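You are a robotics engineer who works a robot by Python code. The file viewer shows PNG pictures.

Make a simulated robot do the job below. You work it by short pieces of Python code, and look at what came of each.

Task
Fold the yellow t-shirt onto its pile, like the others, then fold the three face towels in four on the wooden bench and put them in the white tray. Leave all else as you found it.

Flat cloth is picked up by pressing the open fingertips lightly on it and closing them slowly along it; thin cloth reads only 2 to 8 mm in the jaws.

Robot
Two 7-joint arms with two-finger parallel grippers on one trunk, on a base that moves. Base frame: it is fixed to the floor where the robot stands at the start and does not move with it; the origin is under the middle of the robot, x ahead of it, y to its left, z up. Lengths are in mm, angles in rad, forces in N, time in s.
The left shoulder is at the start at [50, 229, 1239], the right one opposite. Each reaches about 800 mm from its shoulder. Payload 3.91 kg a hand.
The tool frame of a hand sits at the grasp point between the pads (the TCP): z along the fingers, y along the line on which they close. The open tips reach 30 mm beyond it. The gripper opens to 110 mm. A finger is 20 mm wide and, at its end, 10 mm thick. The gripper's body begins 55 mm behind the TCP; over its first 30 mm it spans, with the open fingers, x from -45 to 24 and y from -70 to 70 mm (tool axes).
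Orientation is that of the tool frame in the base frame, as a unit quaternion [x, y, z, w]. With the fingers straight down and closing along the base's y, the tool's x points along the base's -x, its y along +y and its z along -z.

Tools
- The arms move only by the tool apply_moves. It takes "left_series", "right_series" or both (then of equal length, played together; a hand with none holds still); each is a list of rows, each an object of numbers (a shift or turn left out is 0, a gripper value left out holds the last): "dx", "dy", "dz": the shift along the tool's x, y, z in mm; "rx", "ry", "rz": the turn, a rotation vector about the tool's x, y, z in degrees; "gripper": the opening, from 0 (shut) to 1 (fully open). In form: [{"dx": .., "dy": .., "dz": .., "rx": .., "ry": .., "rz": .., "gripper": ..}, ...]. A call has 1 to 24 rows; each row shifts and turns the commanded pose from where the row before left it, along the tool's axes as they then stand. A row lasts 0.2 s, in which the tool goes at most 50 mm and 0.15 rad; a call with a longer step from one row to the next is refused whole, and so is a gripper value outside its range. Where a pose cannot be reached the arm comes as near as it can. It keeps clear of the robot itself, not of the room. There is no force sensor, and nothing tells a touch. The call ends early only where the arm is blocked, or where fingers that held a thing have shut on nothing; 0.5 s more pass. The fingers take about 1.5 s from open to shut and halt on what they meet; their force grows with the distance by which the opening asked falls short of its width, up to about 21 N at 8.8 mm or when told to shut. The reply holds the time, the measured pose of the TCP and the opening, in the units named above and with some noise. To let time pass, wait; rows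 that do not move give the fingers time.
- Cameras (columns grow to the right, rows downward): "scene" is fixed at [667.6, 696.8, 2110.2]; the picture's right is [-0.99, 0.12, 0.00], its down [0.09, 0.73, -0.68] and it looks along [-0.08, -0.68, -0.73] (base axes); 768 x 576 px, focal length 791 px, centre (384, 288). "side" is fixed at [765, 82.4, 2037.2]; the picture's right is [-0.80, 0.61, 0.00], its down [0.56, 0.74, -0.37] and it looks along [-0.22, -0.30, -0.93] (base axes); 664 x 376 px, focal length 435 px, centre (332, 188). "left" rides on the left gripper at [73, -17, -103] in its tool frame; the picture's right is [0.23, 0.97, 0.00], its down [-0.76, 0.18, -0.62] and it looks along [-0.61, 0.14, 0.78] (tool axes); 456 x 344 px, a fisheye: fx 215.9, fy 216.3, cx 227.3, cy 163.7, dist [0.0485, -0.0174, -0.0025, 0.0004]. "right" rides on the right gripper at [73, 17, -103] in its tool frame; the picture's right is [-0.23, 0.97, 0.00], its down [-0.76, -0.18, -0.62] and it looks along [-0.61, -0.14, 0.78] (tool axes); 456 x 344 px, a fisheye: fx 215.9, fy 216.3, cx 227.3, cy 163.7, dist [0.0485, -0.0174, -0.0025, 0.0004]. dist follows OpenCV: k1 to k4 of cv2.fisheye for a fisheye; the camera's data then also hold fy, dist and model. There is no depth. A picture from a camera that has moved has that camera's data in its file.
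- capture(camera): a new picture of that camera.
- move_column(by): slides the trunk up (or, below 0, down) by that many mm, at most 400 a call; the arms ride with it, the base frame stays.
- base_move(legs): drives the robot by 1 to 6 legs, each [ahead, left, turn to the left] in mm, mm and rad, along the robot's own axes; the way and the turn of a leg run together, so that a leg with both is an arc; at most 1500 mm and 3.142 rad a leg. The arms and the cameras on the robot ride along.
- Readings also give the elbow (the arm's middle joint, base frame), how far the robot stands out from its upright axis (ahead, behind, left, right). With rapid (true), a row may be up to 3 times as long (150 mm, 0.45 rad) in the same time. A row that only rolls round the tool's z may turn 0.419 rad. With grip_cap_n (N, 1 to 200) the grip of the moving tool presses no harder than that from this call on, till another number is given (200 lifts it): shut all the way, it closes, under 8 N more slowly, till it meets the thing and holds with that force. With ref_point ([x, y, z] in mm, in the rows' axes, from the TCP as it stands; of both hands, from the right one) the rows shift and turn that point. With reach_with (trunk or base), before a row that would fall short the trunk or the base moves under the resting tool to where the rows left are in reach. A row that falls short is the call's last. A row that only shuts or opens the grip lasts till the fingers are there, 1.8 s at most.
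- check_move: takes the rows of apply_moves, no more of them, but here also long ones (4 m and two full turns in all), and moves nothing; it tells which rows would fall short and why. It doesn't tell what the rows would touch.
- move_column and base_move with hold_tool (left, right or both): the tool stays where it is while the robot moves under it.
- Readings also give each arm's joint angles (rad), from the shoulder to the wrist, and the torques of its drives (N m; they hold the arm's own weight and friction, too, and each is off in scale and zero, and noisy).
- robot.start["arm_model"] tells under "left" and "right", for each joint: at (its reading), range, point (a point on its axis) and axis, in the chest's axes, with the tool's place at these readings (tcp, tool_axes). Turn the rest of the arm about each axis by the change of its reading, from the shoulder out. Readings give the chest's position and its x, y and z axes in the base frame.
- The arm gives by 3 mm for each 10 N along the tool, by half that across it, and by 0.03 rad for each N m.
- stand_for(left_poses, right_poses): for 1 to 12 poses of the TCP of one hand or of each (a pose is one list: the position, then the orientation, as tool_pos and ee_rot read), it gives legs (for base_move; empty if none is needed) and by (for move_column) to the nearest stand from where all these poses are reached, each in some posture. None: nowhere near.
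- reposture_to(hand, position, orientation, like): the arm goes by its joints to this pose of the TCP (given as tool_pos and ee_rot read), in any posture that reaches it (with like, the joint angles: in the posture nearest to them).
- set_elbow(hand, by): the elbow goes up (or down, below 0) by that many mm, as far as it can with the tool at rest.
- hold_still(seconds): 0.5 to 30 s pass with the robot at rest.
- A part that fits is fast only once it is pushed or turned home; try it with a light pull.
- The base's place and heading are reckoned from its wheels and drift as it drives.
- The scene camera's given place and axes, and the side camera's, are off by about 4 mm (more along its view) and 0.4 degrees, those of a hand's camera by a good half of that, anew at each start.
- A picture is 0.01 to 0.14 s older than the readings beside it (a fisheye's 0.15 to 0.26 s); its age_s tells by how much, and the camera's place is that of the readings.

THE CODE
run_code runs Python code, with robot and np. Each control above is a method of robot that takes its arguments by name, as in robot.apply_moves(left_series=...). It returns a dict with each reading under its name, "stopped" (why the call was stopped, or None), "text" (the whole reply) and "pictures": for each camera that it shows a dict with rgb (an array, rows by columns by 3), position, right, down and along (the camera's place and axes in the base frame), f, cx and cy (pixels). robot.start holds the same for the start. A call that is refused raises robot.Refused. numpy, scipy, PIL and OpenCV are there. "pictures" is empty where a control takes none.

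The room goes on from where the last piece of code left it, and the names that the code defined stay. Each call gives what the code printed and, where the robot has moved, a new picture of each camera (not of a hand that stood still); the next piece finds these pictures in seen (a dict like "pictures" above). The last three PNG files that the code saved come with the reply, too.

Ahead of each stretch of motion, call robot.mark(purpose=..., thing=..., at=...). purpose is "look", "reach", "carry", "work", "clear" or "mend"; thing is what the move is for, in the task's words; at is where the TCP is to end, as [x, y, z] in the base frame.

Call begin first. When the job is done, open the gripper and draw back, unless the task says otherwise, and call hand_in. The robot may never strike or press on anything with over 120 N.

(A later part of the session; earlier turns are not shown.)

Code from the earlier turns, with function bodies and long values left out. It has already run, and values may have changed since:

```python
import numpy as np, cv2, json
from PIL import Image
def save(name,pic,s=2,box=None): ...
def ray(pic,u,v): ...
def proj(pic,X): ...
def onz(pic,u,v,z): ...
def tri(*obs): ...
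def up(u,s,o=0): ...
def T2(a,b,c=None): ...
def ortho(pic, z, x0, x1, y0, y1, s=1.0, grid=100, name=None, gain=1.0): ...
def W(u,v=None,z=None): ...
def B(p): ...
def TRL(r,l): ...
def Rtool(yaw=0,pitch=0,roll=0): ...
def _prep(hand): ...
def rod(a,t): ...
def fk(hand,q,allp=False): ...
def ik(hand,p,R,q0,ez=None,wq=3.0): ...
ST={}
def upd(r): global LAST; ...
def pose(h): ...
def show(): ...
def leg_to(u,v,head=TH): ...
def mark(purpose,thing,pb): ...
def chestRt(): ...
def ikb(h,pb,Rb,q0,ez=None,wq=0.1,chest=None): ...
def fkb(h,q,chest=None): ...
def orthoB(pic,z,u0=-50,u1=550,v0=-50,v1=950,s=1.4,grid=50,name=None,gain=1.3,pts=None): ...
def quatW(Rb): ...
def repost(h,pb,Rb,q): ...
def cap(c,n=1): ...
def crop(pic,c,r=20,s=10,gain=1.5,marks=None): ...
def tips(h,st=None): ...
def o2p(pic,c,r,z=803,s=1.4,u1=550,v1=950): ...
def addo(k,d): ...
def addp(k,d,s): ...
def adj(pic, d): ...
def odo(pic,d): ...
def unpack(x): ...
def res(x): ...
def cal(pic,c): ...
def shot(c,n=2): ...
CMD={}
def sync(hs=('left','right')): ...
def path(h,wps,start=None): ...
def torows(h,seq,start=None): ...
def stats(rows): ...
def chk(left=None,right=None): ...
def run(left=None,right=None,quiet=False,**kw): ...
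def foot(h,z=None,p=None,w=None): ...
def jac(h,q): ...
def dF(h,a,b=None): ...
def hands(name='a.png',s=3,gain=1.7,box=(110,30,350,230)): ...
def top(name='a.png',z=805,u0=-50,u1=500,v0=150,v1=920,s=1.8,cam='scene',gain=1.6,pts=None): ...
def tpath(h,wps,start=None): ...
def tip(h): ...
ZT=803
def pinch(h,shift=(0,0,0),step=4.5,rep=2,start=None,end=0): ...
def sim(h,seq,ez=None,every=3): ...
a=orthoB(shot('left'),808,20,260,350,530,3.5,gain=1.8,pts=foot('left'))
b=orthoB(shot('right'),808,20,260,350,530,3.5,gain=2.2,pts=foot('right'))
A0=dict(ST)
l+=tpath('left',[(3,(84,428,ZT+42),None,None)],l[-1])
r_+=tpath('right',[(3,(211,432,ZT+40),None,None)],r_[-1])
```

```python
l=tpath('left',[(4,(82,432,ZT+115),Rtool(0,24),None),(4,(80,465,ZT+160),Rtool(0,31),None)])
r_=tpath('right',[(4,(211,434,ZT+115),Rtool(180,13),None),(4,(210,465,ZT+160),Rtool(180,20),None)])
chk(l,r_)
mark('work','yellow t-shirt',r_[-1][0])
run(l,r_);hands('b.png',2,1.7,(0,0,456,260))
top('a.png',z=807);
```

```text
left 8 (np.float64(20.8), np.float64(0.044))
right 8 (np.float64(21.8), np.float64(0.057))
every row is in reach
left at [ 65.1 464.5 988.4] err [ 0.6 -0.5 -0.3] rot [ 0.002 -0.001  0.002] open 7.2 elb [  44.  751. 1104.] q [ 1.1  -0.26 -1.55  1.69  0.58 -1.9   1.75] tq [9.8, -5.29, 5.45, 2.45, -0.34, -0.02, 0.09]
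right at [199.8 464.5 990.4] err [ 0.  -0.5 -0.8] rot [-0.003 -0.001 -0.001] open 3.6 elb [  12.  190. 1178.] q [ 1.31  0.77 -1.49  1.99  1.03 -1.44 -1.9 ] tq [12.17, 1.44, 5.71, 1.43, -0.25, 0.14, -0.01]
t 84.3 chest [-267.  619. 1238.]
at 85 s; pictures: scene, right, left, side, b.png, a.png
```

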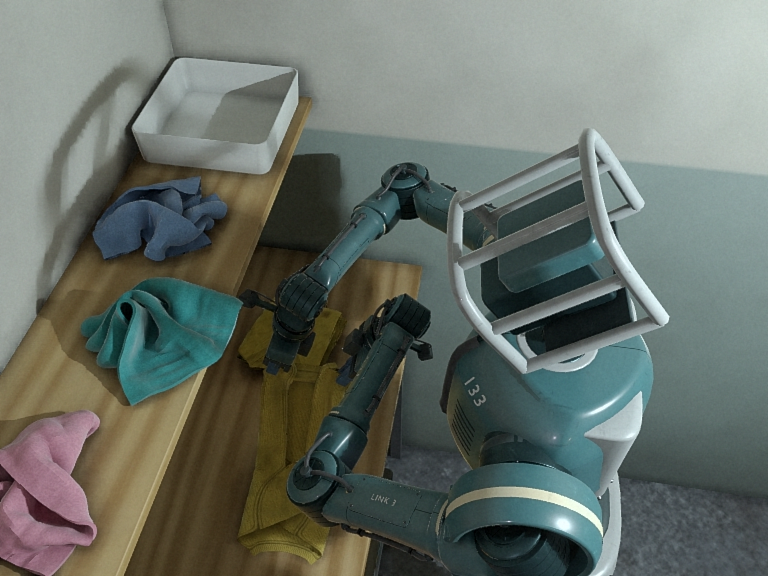

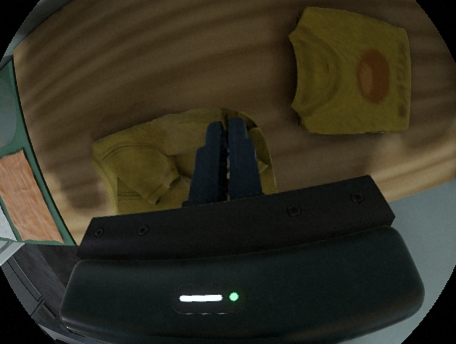

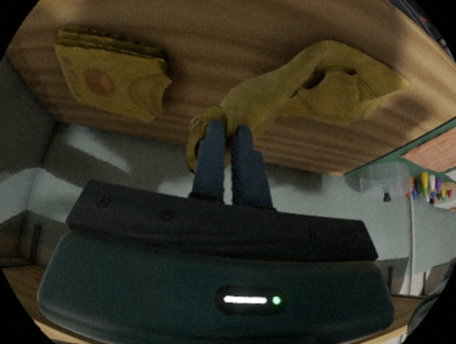

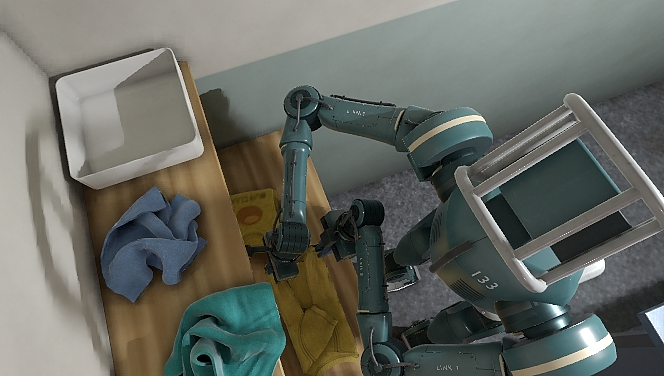

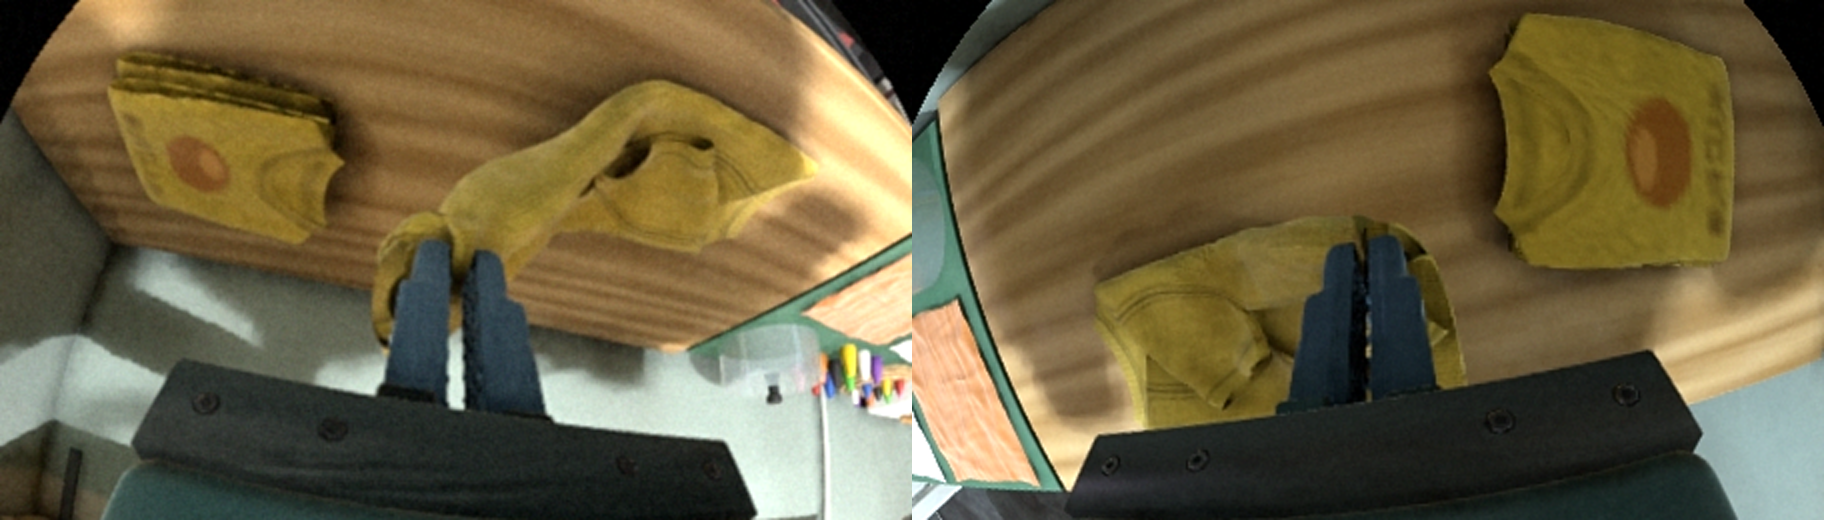

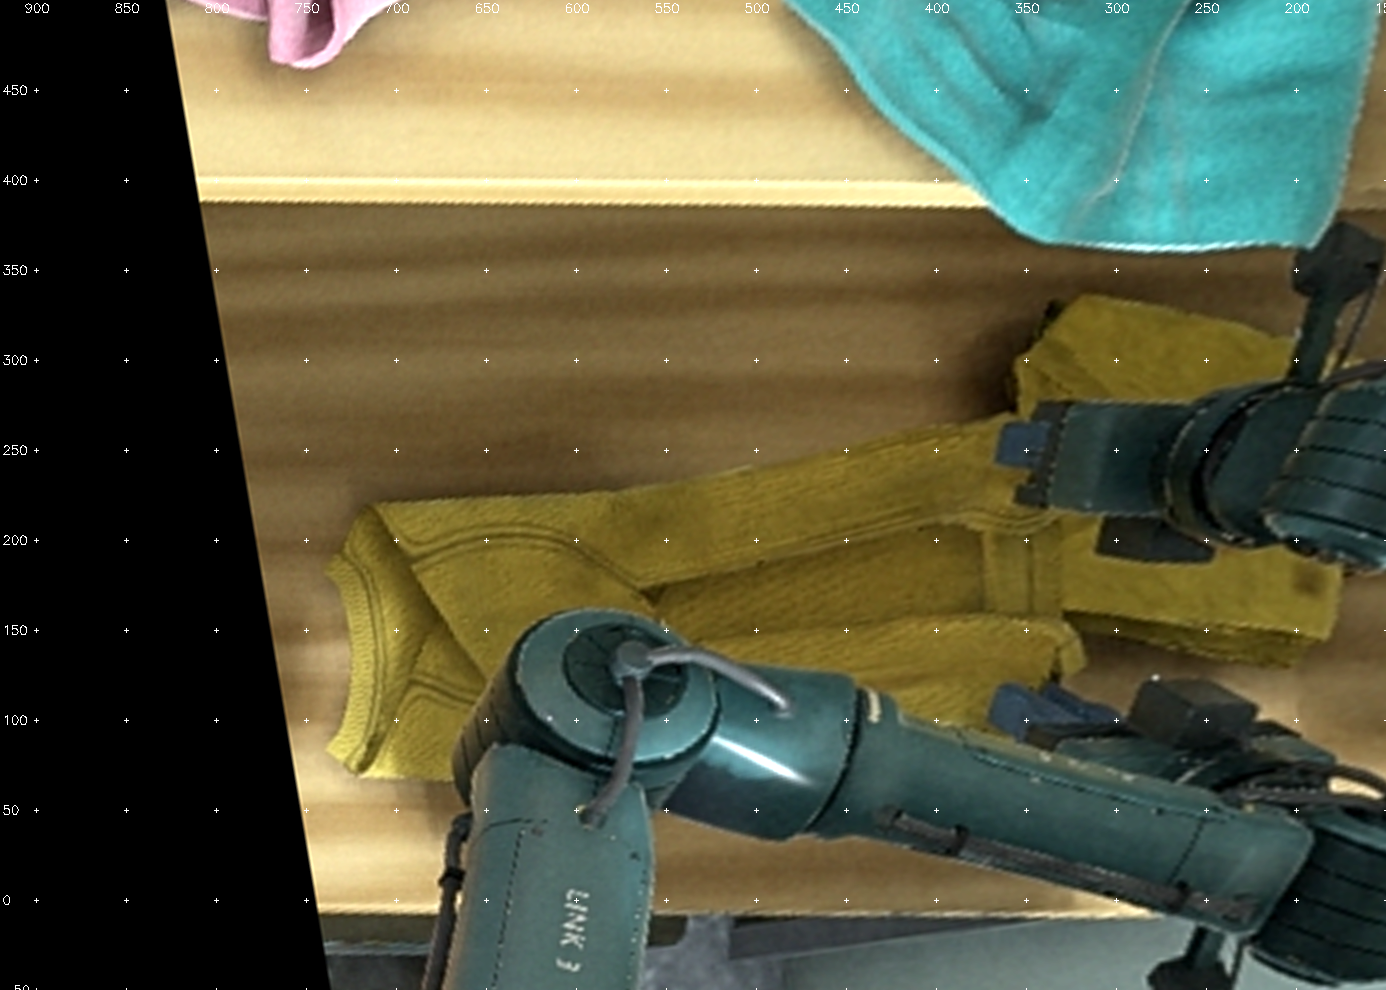

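```python
l=tpath('left',[(4,(80,560,ZT+150),Rtool(0,31,-10),None),(4,(80,640,ZT+92),Rtool(0,31,-26),None),(3,(81,678,ZT+32),Rtool(0,31,-38),None)])
r_=tpath('right',[(4,(210,560,ZT+150),Rtool(180,21,-10),None),(4,(209,640,ZT+92),Rtool(180,20,-25),None),(3,(208,678,ZT+32),Rtool(180,18,-35),None)])
chk(l,r_);_=sim('right',r_)
mark('work','yellow t-shirt',r_[-1][0])
run(l,r_);hands('b.png',2,1.7,(0,0,456,260))
top('a.png',z=812);
```

```text
left 11 (np.float64(28.1), np.float64(0.07))
right 11 (np.float64(28.1), np.float64(0.066))
right hand would fall short: row 11 (row 11: joint 2 at its end (1 is at the shoulder); short by 5.0 mm and 0.017 rad; the last pose is in reach with the trunk moved by -150.0 mm; with reach_with the robot looks for a place from which the rows are in reach)
right 2 [ 1.34  0.46 -1.56  1.86  0.97 -1.61 -1.77] 0.0 elb [  63.  272. 1173.] wr [ 132.  565. 1161.]
right 5 [ 1.33  0.13 -1.65  1.58  0.94 -1.72 -1.74] 0.0 elb [  83.  371. 1162.] wr [ 133.  665. 1127.]
right 8 [ 1.24 -0.2  -1.77  1.13  0.9  -1.74 -1.82] 0.0 elb [  65.  471. 1137.] wr [ 136.  753. 1060.]
right 10 [ 1.   -0.38 -1.57  0.77  0.52 -1.78 -2.03] 6.5 elb [  18.  525. 1086.] wr [ 136.  790. 1009.]
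left at [ 65.3 693.6 855. ] err [-0.2 -0.2 -0.3] rot [0.001 0.    0.005] open 3.4 elb [ -84. 1076. 1074.] q [ 0.7   0.88 -1.65  2.17 -0.06 -0.74  2.03] tq [6.85, 2.37, 4.39, 4.59, -0.28, 0.35, 0.06]
right at [198.5 690.6 862. ] err [-0.3 -3.7  3.6] rot [ 0.01  -0.002  0.001] open 3.6 elb [  29.  532. 1113.] q [ 1.12 -0.41 -1.81  0.74  0.82 -1.7  -1.95] tq [12.12, -4.73, 2.44, 1.0, -0.51, -0.32, -0.02]
t 87.3 chest [-267.  619. 1237.]
at 89 s; pictures: scene, right, left, side, b.png, a.png
```

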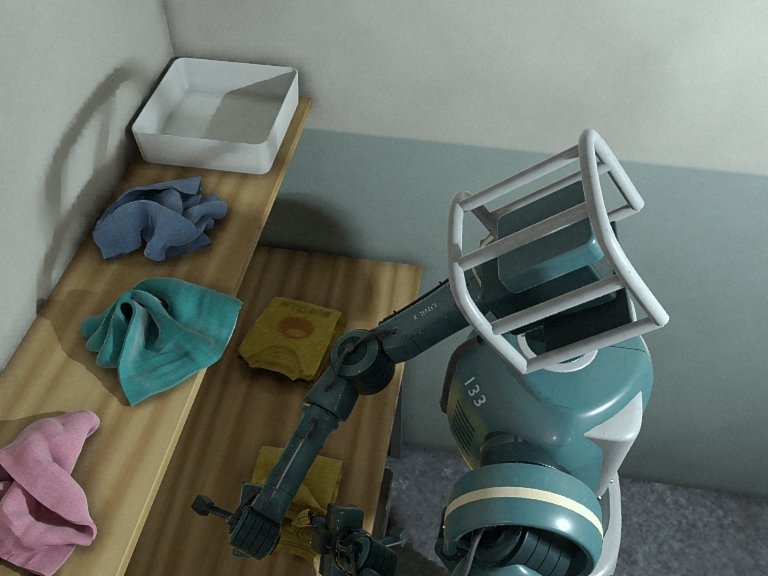

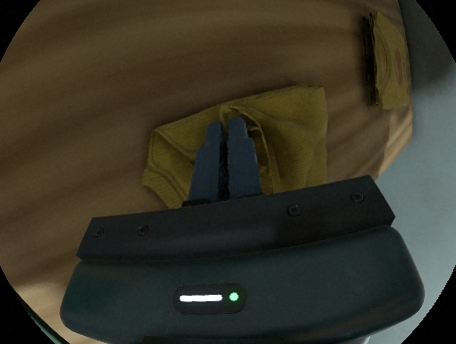

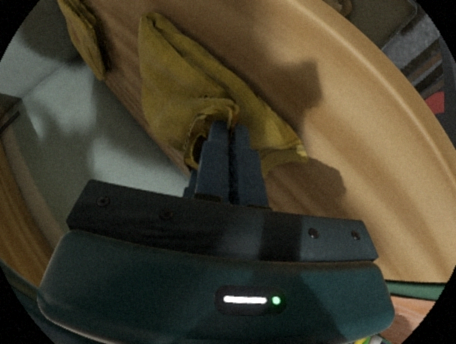

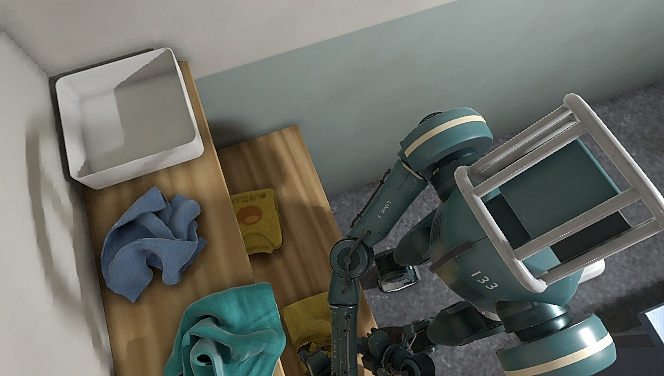

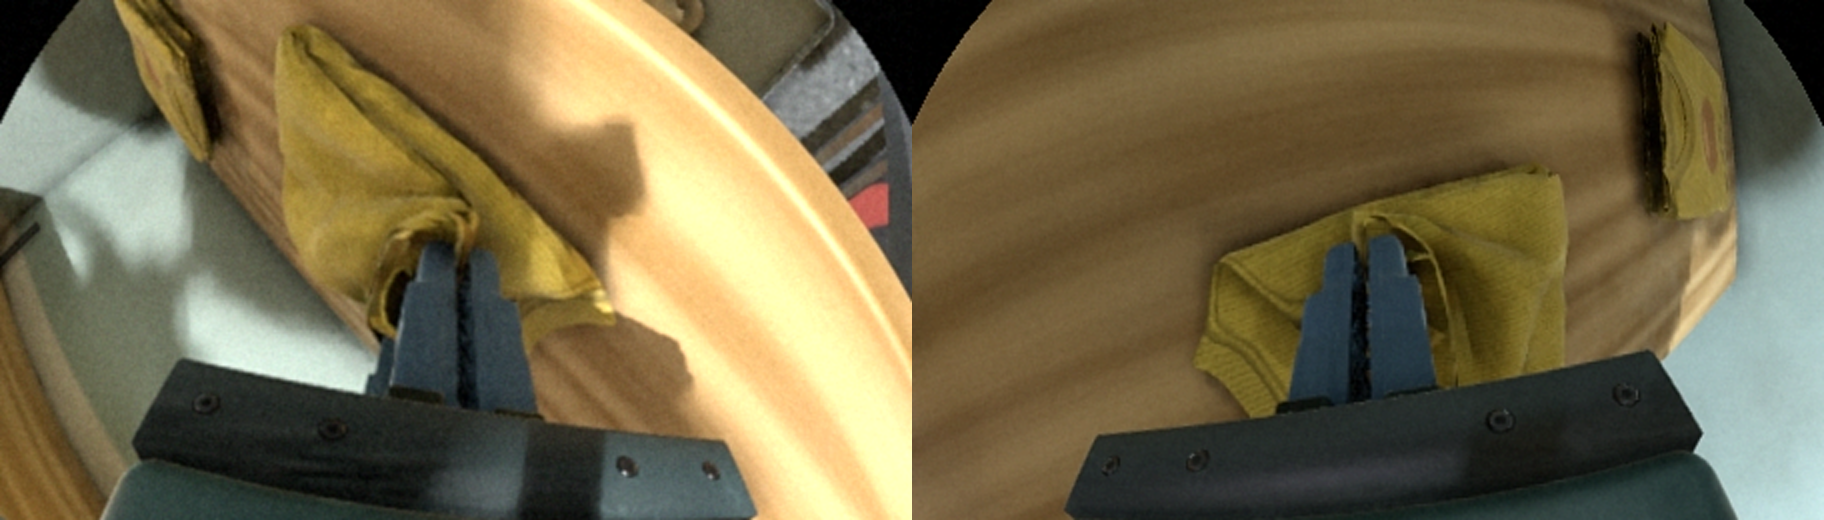

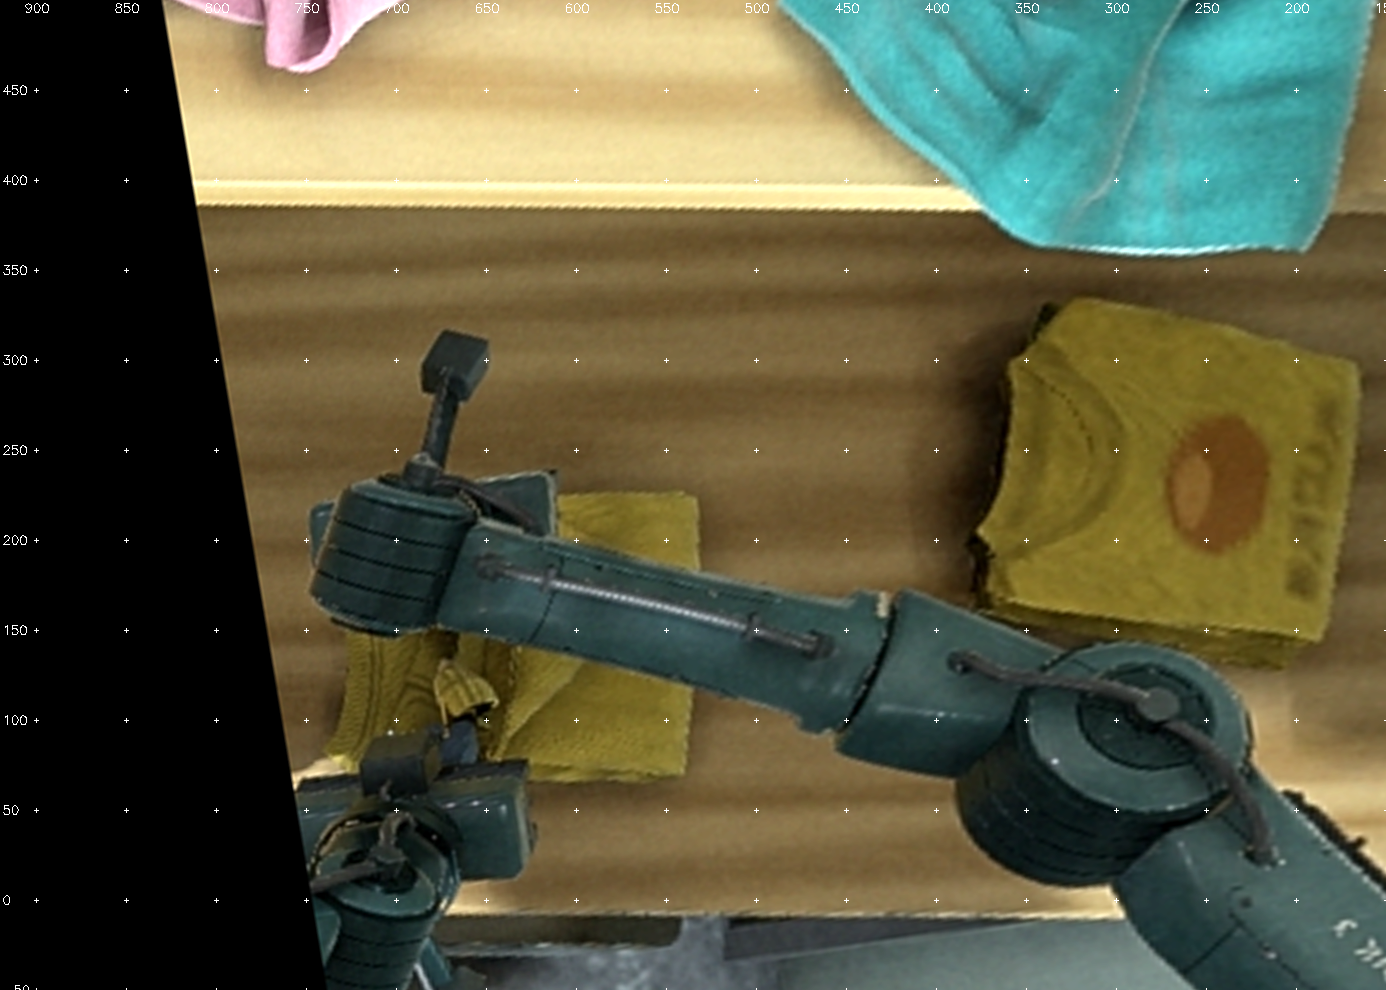

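```python
def chk(left=None,right=None):
    a={}
    for h,s in(('left',left),('right',right)):
        if s: a[h+'_series']=torows(h,s);print(h,len(s),stats(a[h+'_series']))
    n=max(len(s) for s in(left,right) if s)
    k=int(np.ceil(n/24))
    a={h+'_series':torows(h,(s+[s[-1]]*(n-len(s)))[::-1][::k][::-1]) for h,s in(('left',left),('right',right)) if s}
    t=robot.check_move(**a)['text'];print(t)
    if not t.startswith('every row'): raise RuntimeError('not in reach')
l=tpath('left',[(3,(79,700,ZT+28),Rtool(0,28,-30),None),(2,(79,701,ZT+34),Rtool(0,27,-24),26),(4,(88,690,ZT+40),Rtool(0,24,0),56),(2,(92,688,ZT+25),None,None),(7,(92,775,ZT+17),None,None),(3,(80,800,ZT+70),None,None)])
r_=tpath('right',[(3,(208,699,ZT+27),Rtool(180,18,-25),None),(2,(208,700,ZT+33),Rtool(180,17,-20),26),(4,(200,690,ZT+38),Rtool(180,13,0),56),(2,(198,688,ZT+23),None,None),(7,(198,772,ZT+15),Rtool(180,15,4),None),(3,(198,760,ZT+65),None,None)])
chk(l,r_)
mark('clear','yellow t-shirt',r_[-1][0])
run(l,r_)
a=orthoB(shot('left'),815,20,280,500,800,2.3,gain=1.5)
b=orthoB(shot('right'),815,20,280,500,800,2.3,gain=2)
Image.fromarray(np.hstack([a,b])).save('b.png')
```

```text
left 21 (np.float64(25.8), np.float64(0.106))
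right 21 (np.float64(23.8), np.float64(0.089))
every row is in reach
left at [ 67.3 800.4 901.1] err [-0.5  0.4  0.7] rot [ 0.003 -0.002  0.002] open 55.7 elb [ -45. 1090. 1147.] q [ 1.11  0.95 -1.79  2.36  0.52 -1.36  1.6 ] tq [7.63, 1.3, 4.66, 2.89, -0.36, -0.06, 0.09]
right at [189.3 753.7 901.5] err [-0.9 -4.3  4.6] rot [ 0.012 -0.004  0.004] open 56.2 elb [  57.  451. 1106.] q [ 1.12 -0.13 -1.51  1.23  0.86 -1.4  -1.76] tq [13.21, -3.64, 4.62, 2.55, -0.14, 0.06, -0.02]
t 96.0 chest [-268.  619. 1238.]
at 96 s; pictures: scene, right, left, side, b.png
```

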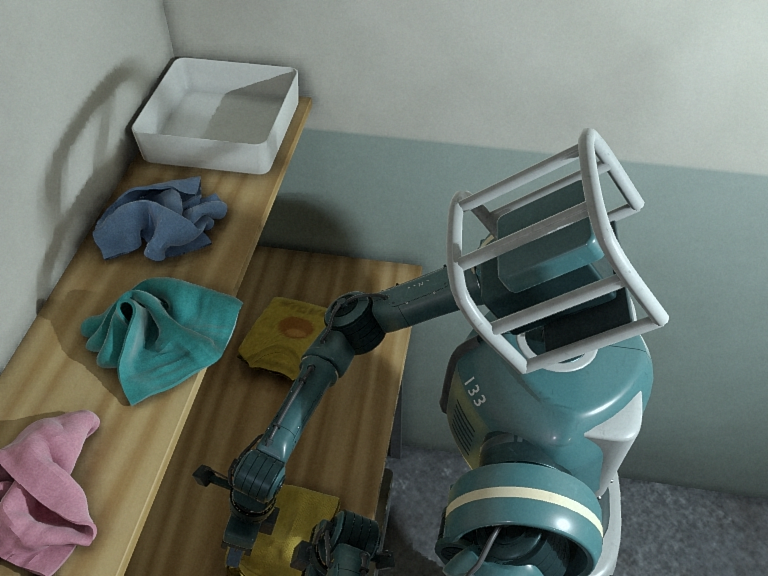

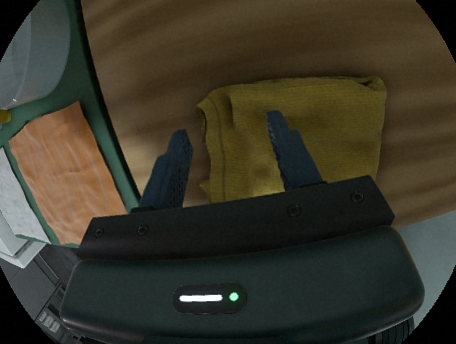

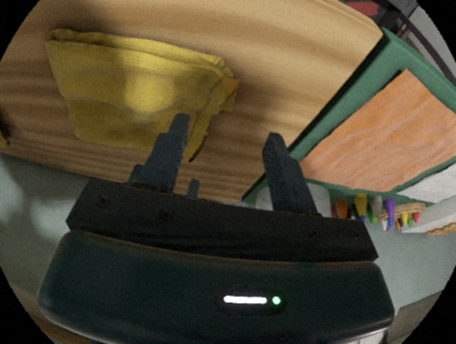

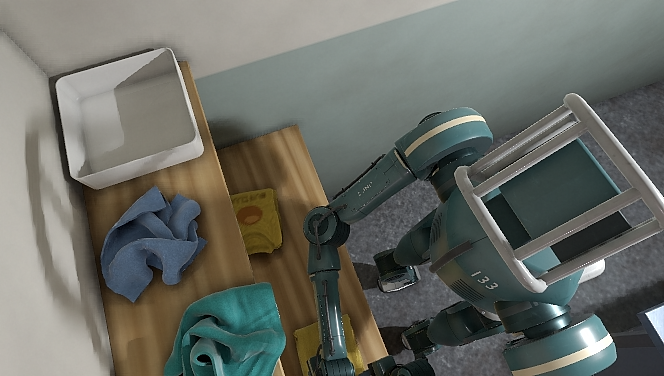

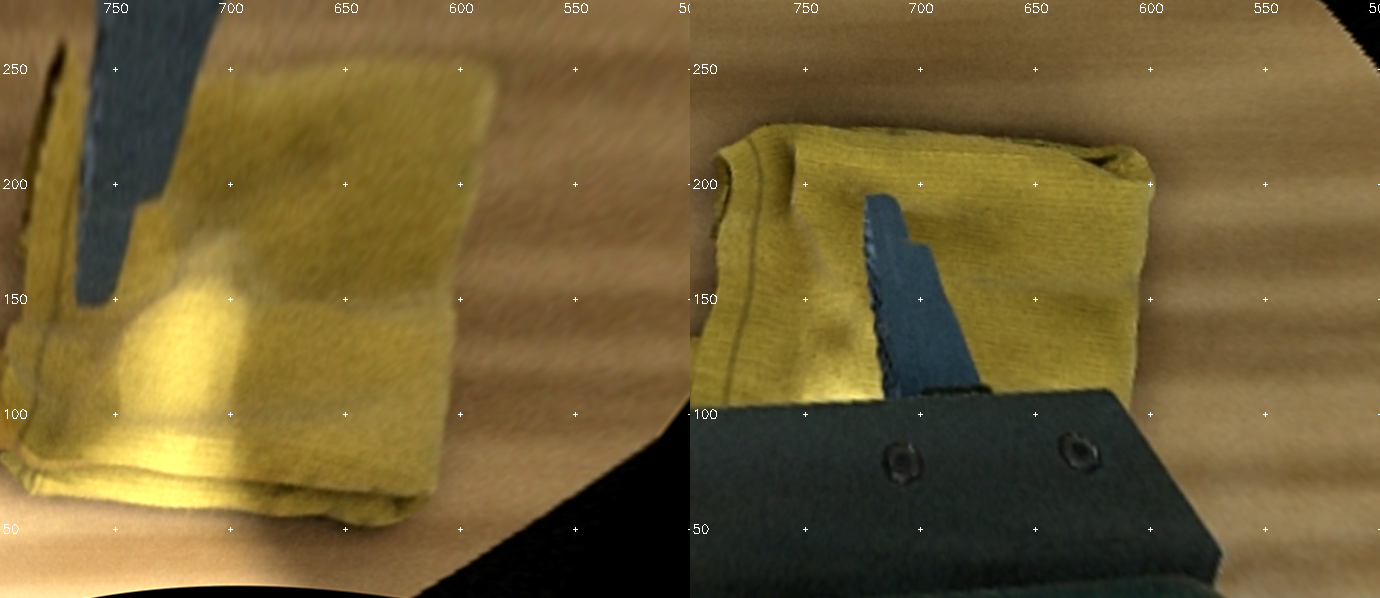

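```python
sync(['right'])
l=tpath('left',[(8,(40,880,ZT+120),Rtool(-45,15),None)])
r_=tpath('right',[(5,(150,640,ZT+62),Rtool(177,4,4),None),(3,(138,622,ZT+45),Rtool(175,0,6),52)])
chk(l,r_)
mark('reach','yellow t-shirt',r_[-1][0])
run(l,r_)
ps=shot('scene',3);pd=shot('side',3);pr=shot('right',3);pl=shot('left',3)
ims=[orthoB(p,815,20,280,560,850,2.3,gain=g,pts=foot('right')) for p,g in[(ps,1.6),(pd,1.3),(pr,2),(pl,1.6)]]
Image.fromarray(np.vstack([np.hstack(ims[:2]),np.hstack(ims[2:])])).save('b.png')
```

```text
left 8 (np.float64(12.9), np.float64(0.1))
right 8 (np.float64(34.1), np.float64(0.041))
every row is in reach
left at [ 31.9 879.1 952.2] err [-0.4 -0.9  0.2] rot [-0.002 -0.     0.002] open 55.7 elb [-132. 1146. 1214.] q [ 1.36  1.34 -1.85  2.51  0.88 -1.25  0.52] tq [5.36, 1.56, 4.46, 2.42, -0.3, 0.0, 0.08]
right at [138.1 618.9 878.1] err [0.1 0.1 0.3] rot [-0.    -0.001 -0.   ] open 53.3 elb [  41.  315. 1083.] q [ 1.02  0.31 -1.44  1.64  1.07 -1.45 -1.76] tq [12.44, -1.3, 4.77, 3.09, 0.03, 0.06, 0.06]
t 98.2 chest [-268.  620. 1239.]
at 98 s; pictures: scene, right, left, side, b.png
```

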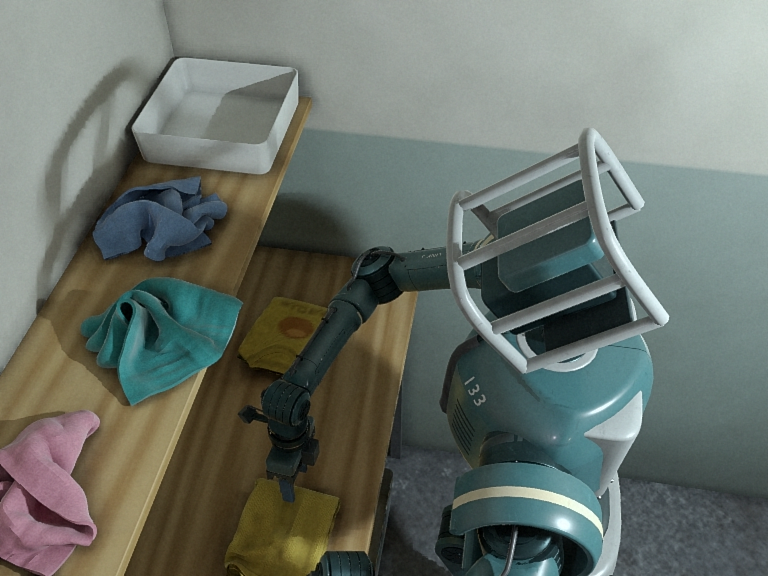

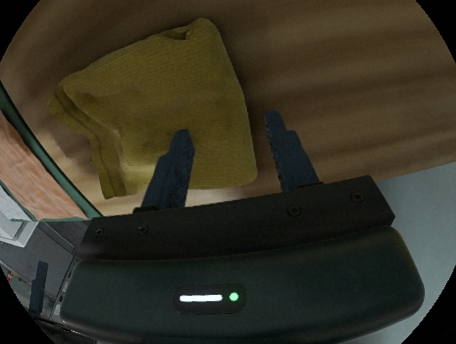

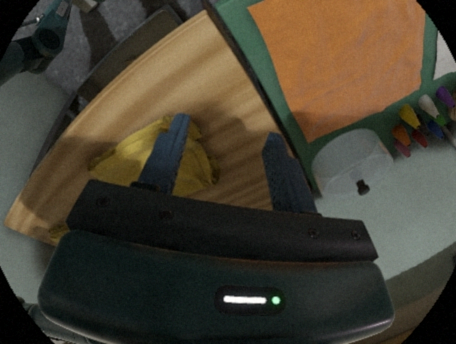

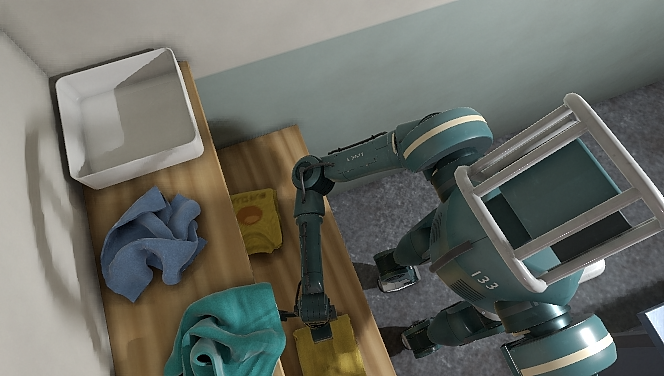

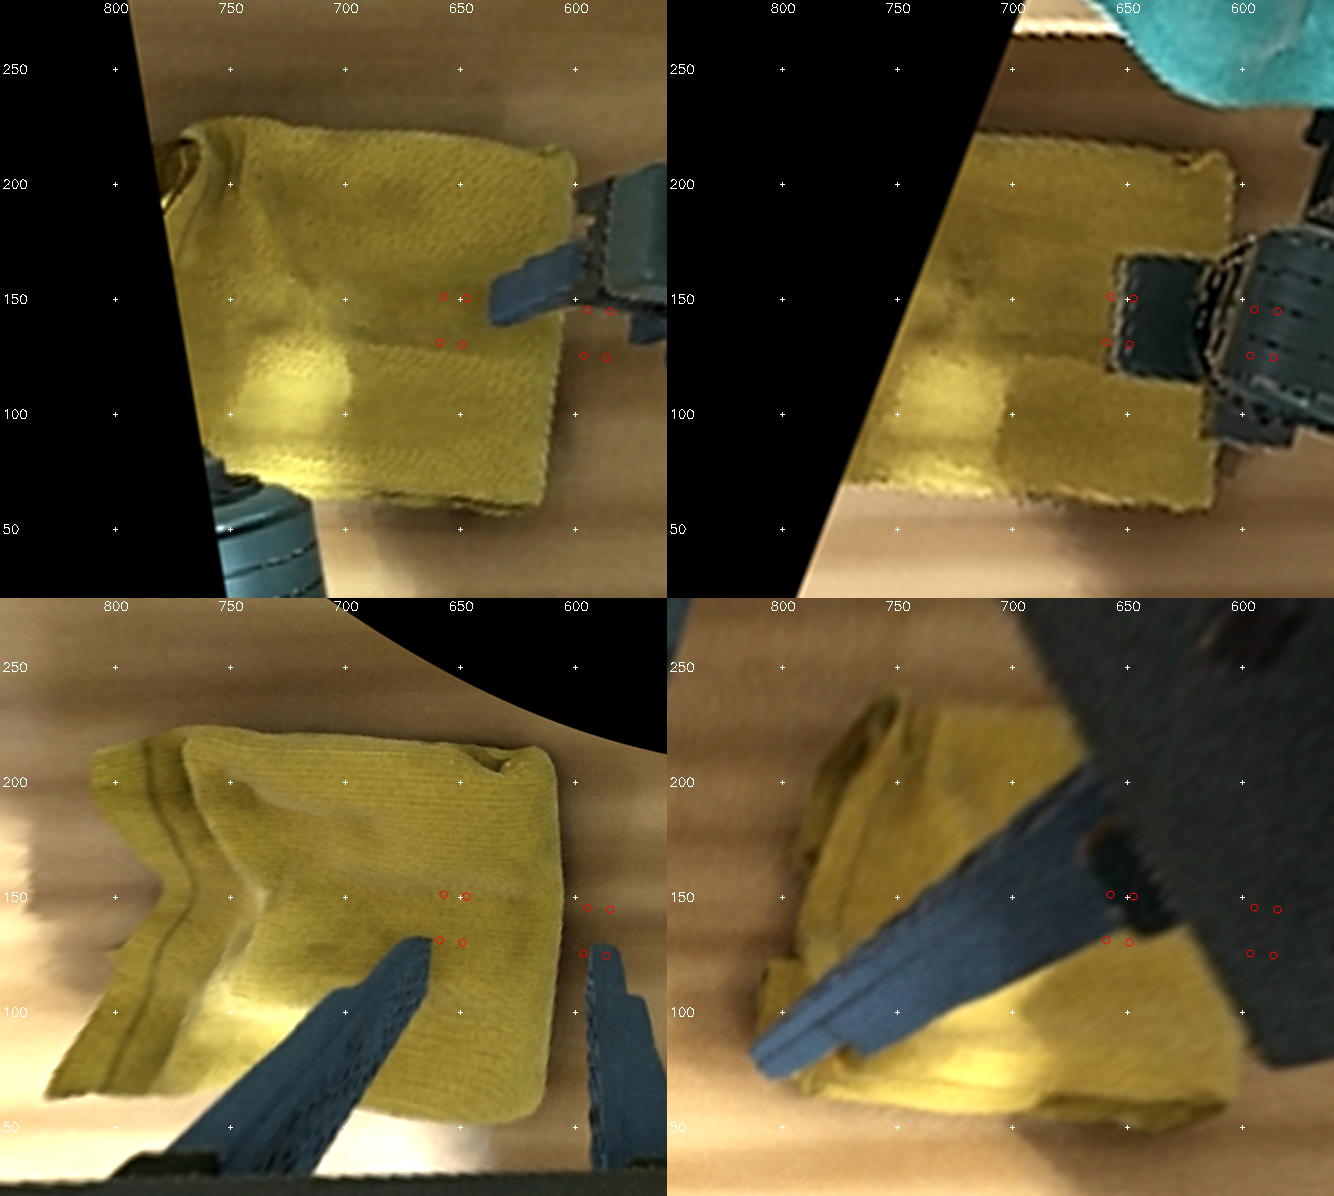

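```python
A0=dict(ST)
r_=tpath('right',[(3,(138,619,ZT+10),Rtool(175,0,5),36),(2,(138,619,ZT-2),None,None)])
mark('reach','yellow t-shirt',r_[-1][0])
run(right=r_);print(tip('right'),dF('right',A0))
def hand(h,name='a.png',s=4,gain=2,box=(110,30,350,230)):
    p=cap(h,2);Image.fromarray(cv2.resize(np.clip(p['rgb'][box[1]:box[3],box[0]:box[2]]*float(gain),0,255).astype(np.uint8),None,fx=s,fy=s,interpolation=cv2.INTER_CUBIC)).save(name)
hand('right')
```

```text
right at [138.3 617.3 836.3] err [0.3 0.9 5.4] rot [ 0.009 -0.002  0.002] open 35.8 elb [  33.  321. 1068.] q [ 0.96  0.29 -1.48  1.54  1.02 -1.37 -1.8 ] tq [8.03, -0.53, 1.6, 1.28, 0.07, -0.02, -0.01]
t 99.5 chest [-269.  619. 1239.]
[138.3 620.2 806.4] [ 0.1 -1.4 12.1]
at 100 s; pictures: scene, right, side, a.png
```

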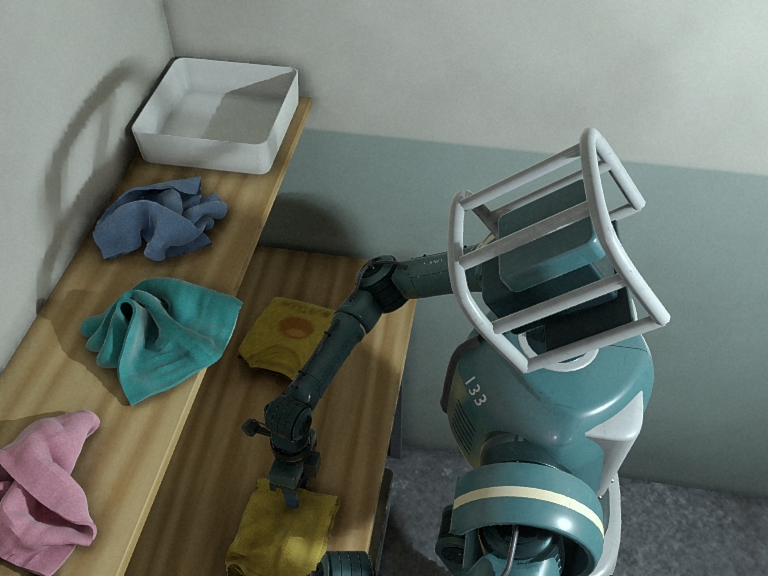

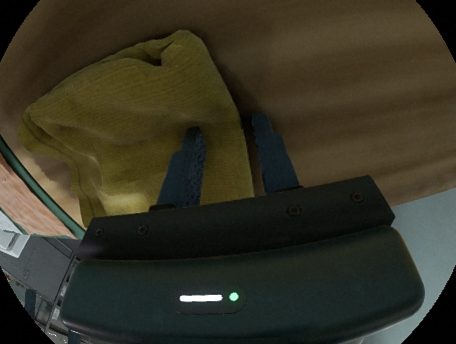

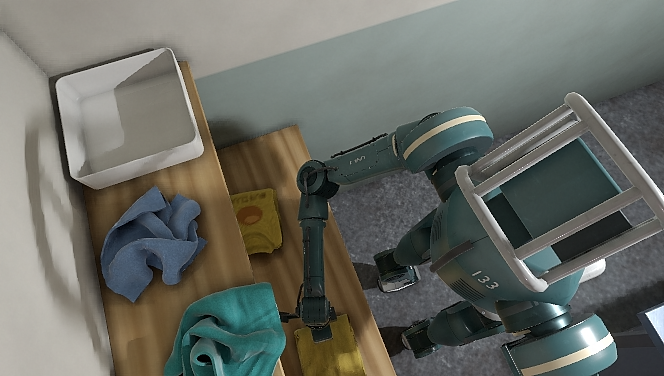

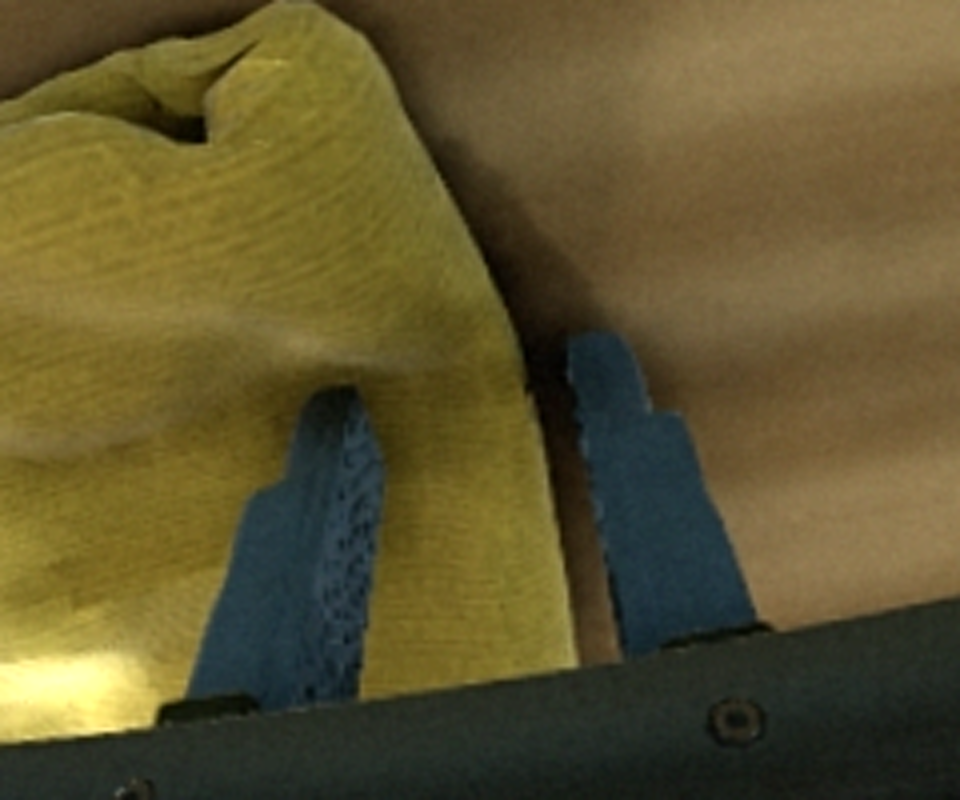

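```python
r_=pinch('right',(1,14,0.5),step=6,rep=2)
r_+=tpath('right',[(4,(136,640,ZT+55),None,None)],r_[-1])
mark('carry','yellow t-shirt',r_[-1][0])
run(right=r_);hand('right')
```

```text
right at [136.9 638.4 887.8] err [ 0.9  1.  -0.1] rot [-0.005  0.003 -0.004] open 6.0 elb [  47.  336. 1085.] q [ 1.03  0.24 -1.44  1.6   1.08 -1.5  -1.73] tq [12.26, -1.72, 4.93, 3.13, 0.06, -0.01, 0.05]
t 104.0 chest [-268.  620. 1238.]
at 104 s; pictures: scene, right, side, a.png
```

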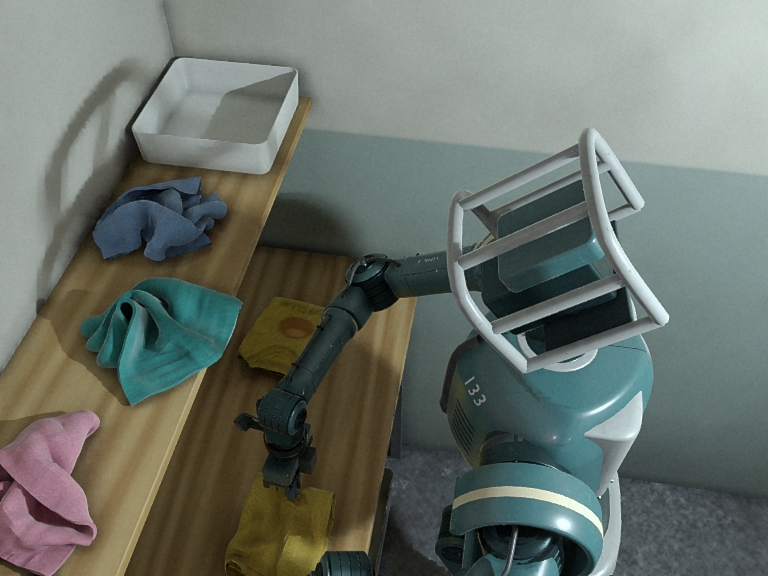

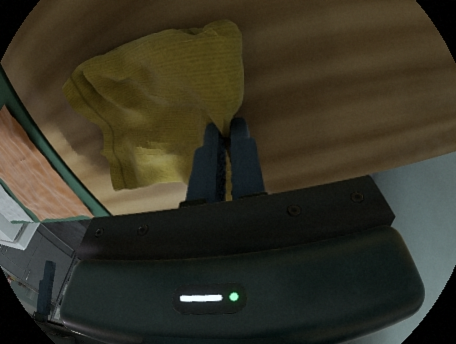

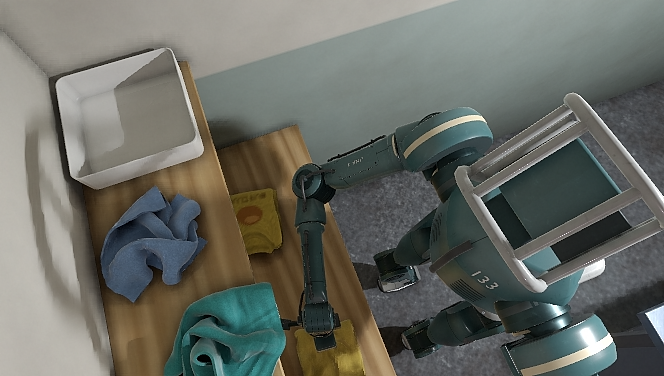

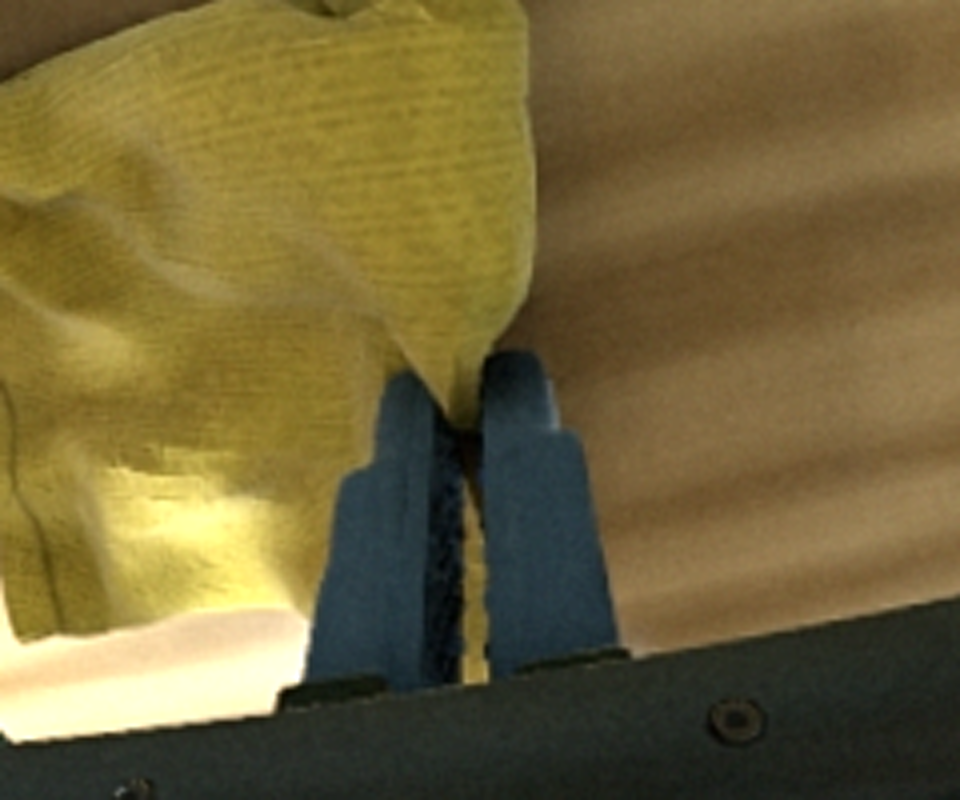

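```python
r_=tpath('right',[(4,(122,665,ZT+150),Rtool(175,3,2),None),(3,(115,660,ZT+207),Rtool(168,4,0),None),(11,(115,560,ZT+212),Rtool(85,4,0),None),(12,(135,440,ZT+215),Rtool(-8,4,14),None)])
chk(right=r_);_=sim('right',r_,every=4)
mark('carry','yellow t-shirt',r_[-1][0])
run(right=r_)
ps=shot('scene',3);pd=shot('side',3);pl=shot('left',2)
t=W(tip('right')-[0,0,90])
Image.fromarray(np.hstack([crop(ps,proj(ps,t),90,4,1.8),crop(pl,proj(pl,t),60,6,1.8)])).save('a.png')
```

```text
right 30 (np.float64(28.2), np.float64(0.138))
every row is in reach
right 3 [ 1.18  0.15 -1.37  1.72  1.15 -1.72 -1.56] 0.0 elb [  70.  363. 1125.] wr [ 111.  657. 1173.]
right 7 [ 1.25  0.13 -1.28  1.79  1.23 -1.87 -1.26] 0.0 elb [  78.  368. 1146.] wr [ 100.  656. 1230.]
right 11 [ 1.19  0.21 -1.2   1.87  1.2  -1.93 -0.77] 0.0 elb [  70.  344. 1131.] wr [ 100.  625. 1233.]
right 15 [ 1.12  0.33 -1.11  1.97  1.19 -1.99 -0.3 ] 0.0 elb [  56.  308. 1116.] wr [ 100.  581. 1234.]
right 19 [ 1.06  0.46 -1.02  2.04  1.23 -1.99  0.15] 0.0 elb [  37.  270. 1108.] wr [ 107.  533. 1235.]
right 23 [ 0.95  0.59 -0.86  2.07  1.27 -1.96  0.56] 0.0 elb [   8.  232. 1095.] wr [ 117.  475. 1235.]
right 27 [ 0.84  0.71 -0.69  2.1   1.3  -1.9   0.95] 0.0 elb [ -27.  198. 1087.] wr [ 121.  415. 1233.]
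right 29 [ 0.77  0.78 -0.61  2.11  1.3  -1.86  1.15] 0.0 elb [ -46.  182. 1086.] wr [ 120.  387. 1231.]
right at [ 132.8  432.8 1046.4] err [-0.1 -0.  -0.6] rot [ 0.002  0.004 -0.003] open 4.3 elb [ -43.  140. 1177.] q [ 1.18  1.   -1.14  2.1   1.5  -1.51  1.21] tq [10.12, 2.5, 5.22, 1.02, 0.18, 0.21, 0.11]
t 111.0 chest [-268.  619. 1239.]
at 112 s; pictures: scene, right, side, a.png
```

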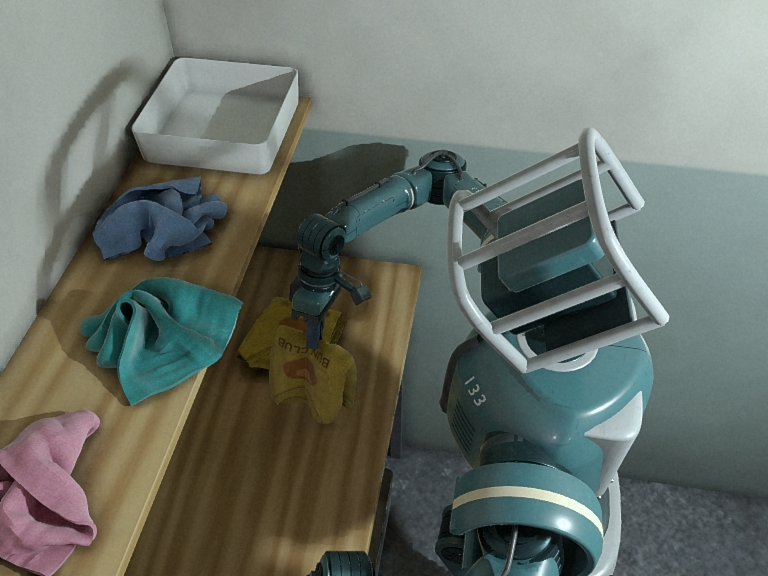

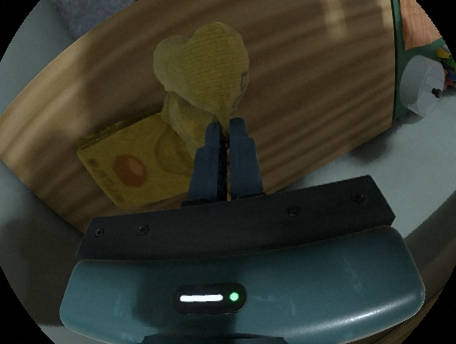

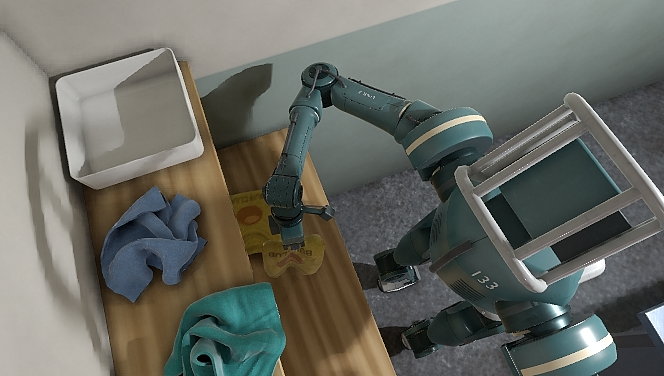

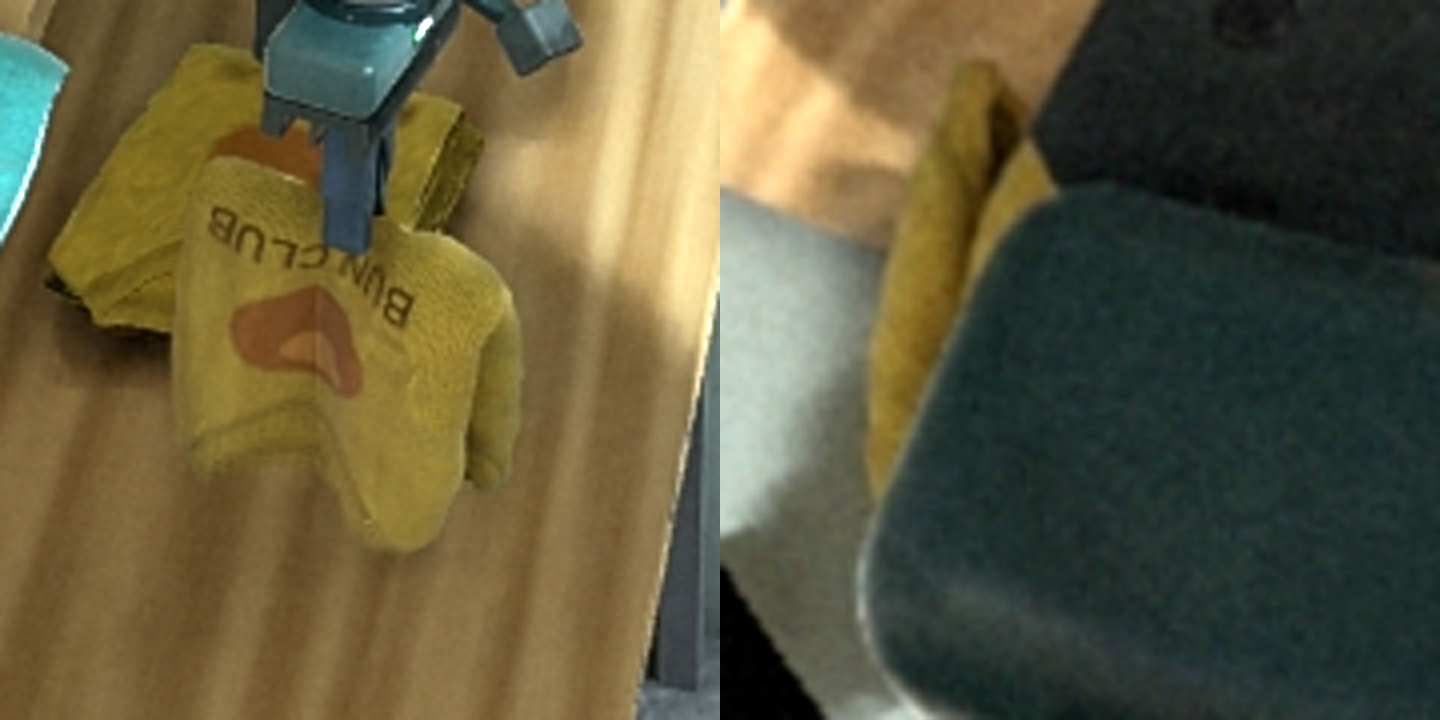

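```python
def px_from_crop(pic,c,r,s,x,y):
    cx,cy=int(round(c[0])),int(round(c[1]));return np.array([cx-r+(x+.5)/s-.5,cy-r+(y+.5)/s-.5])
cs=proj(ps,t)
for nm,xy in dict(low_near=(400,550),low_far=(210,470),hem=(490,490)).items():
    p=px_from_crop(ps,cs,90,4,*xy)
    print(nm,[B(onz(ps,*p,z)).round() for z in(820,840,860)])
pr=shot('right',2)
Image.fromarray(np.hstack([orthoB(pd,850,20,260,330,560,3,gain=1.6),orthoB(pr,850,20,260,330,560,3,gain=2)])).save('a.png')
```

```text
low_near [array([116., 471., 820.]), array([112., 483., 840.]), array([108., 495., 860.])]
low_far [array([217., 441., 820.]), array([211., 454., 840.]), array([206., 467., 860.])]
hem [array([ 80., 430., 820.]), array([ 77., 443., 840.]), array([ 74., 456., 860.])]
at 113 s; pictures: a.png
```

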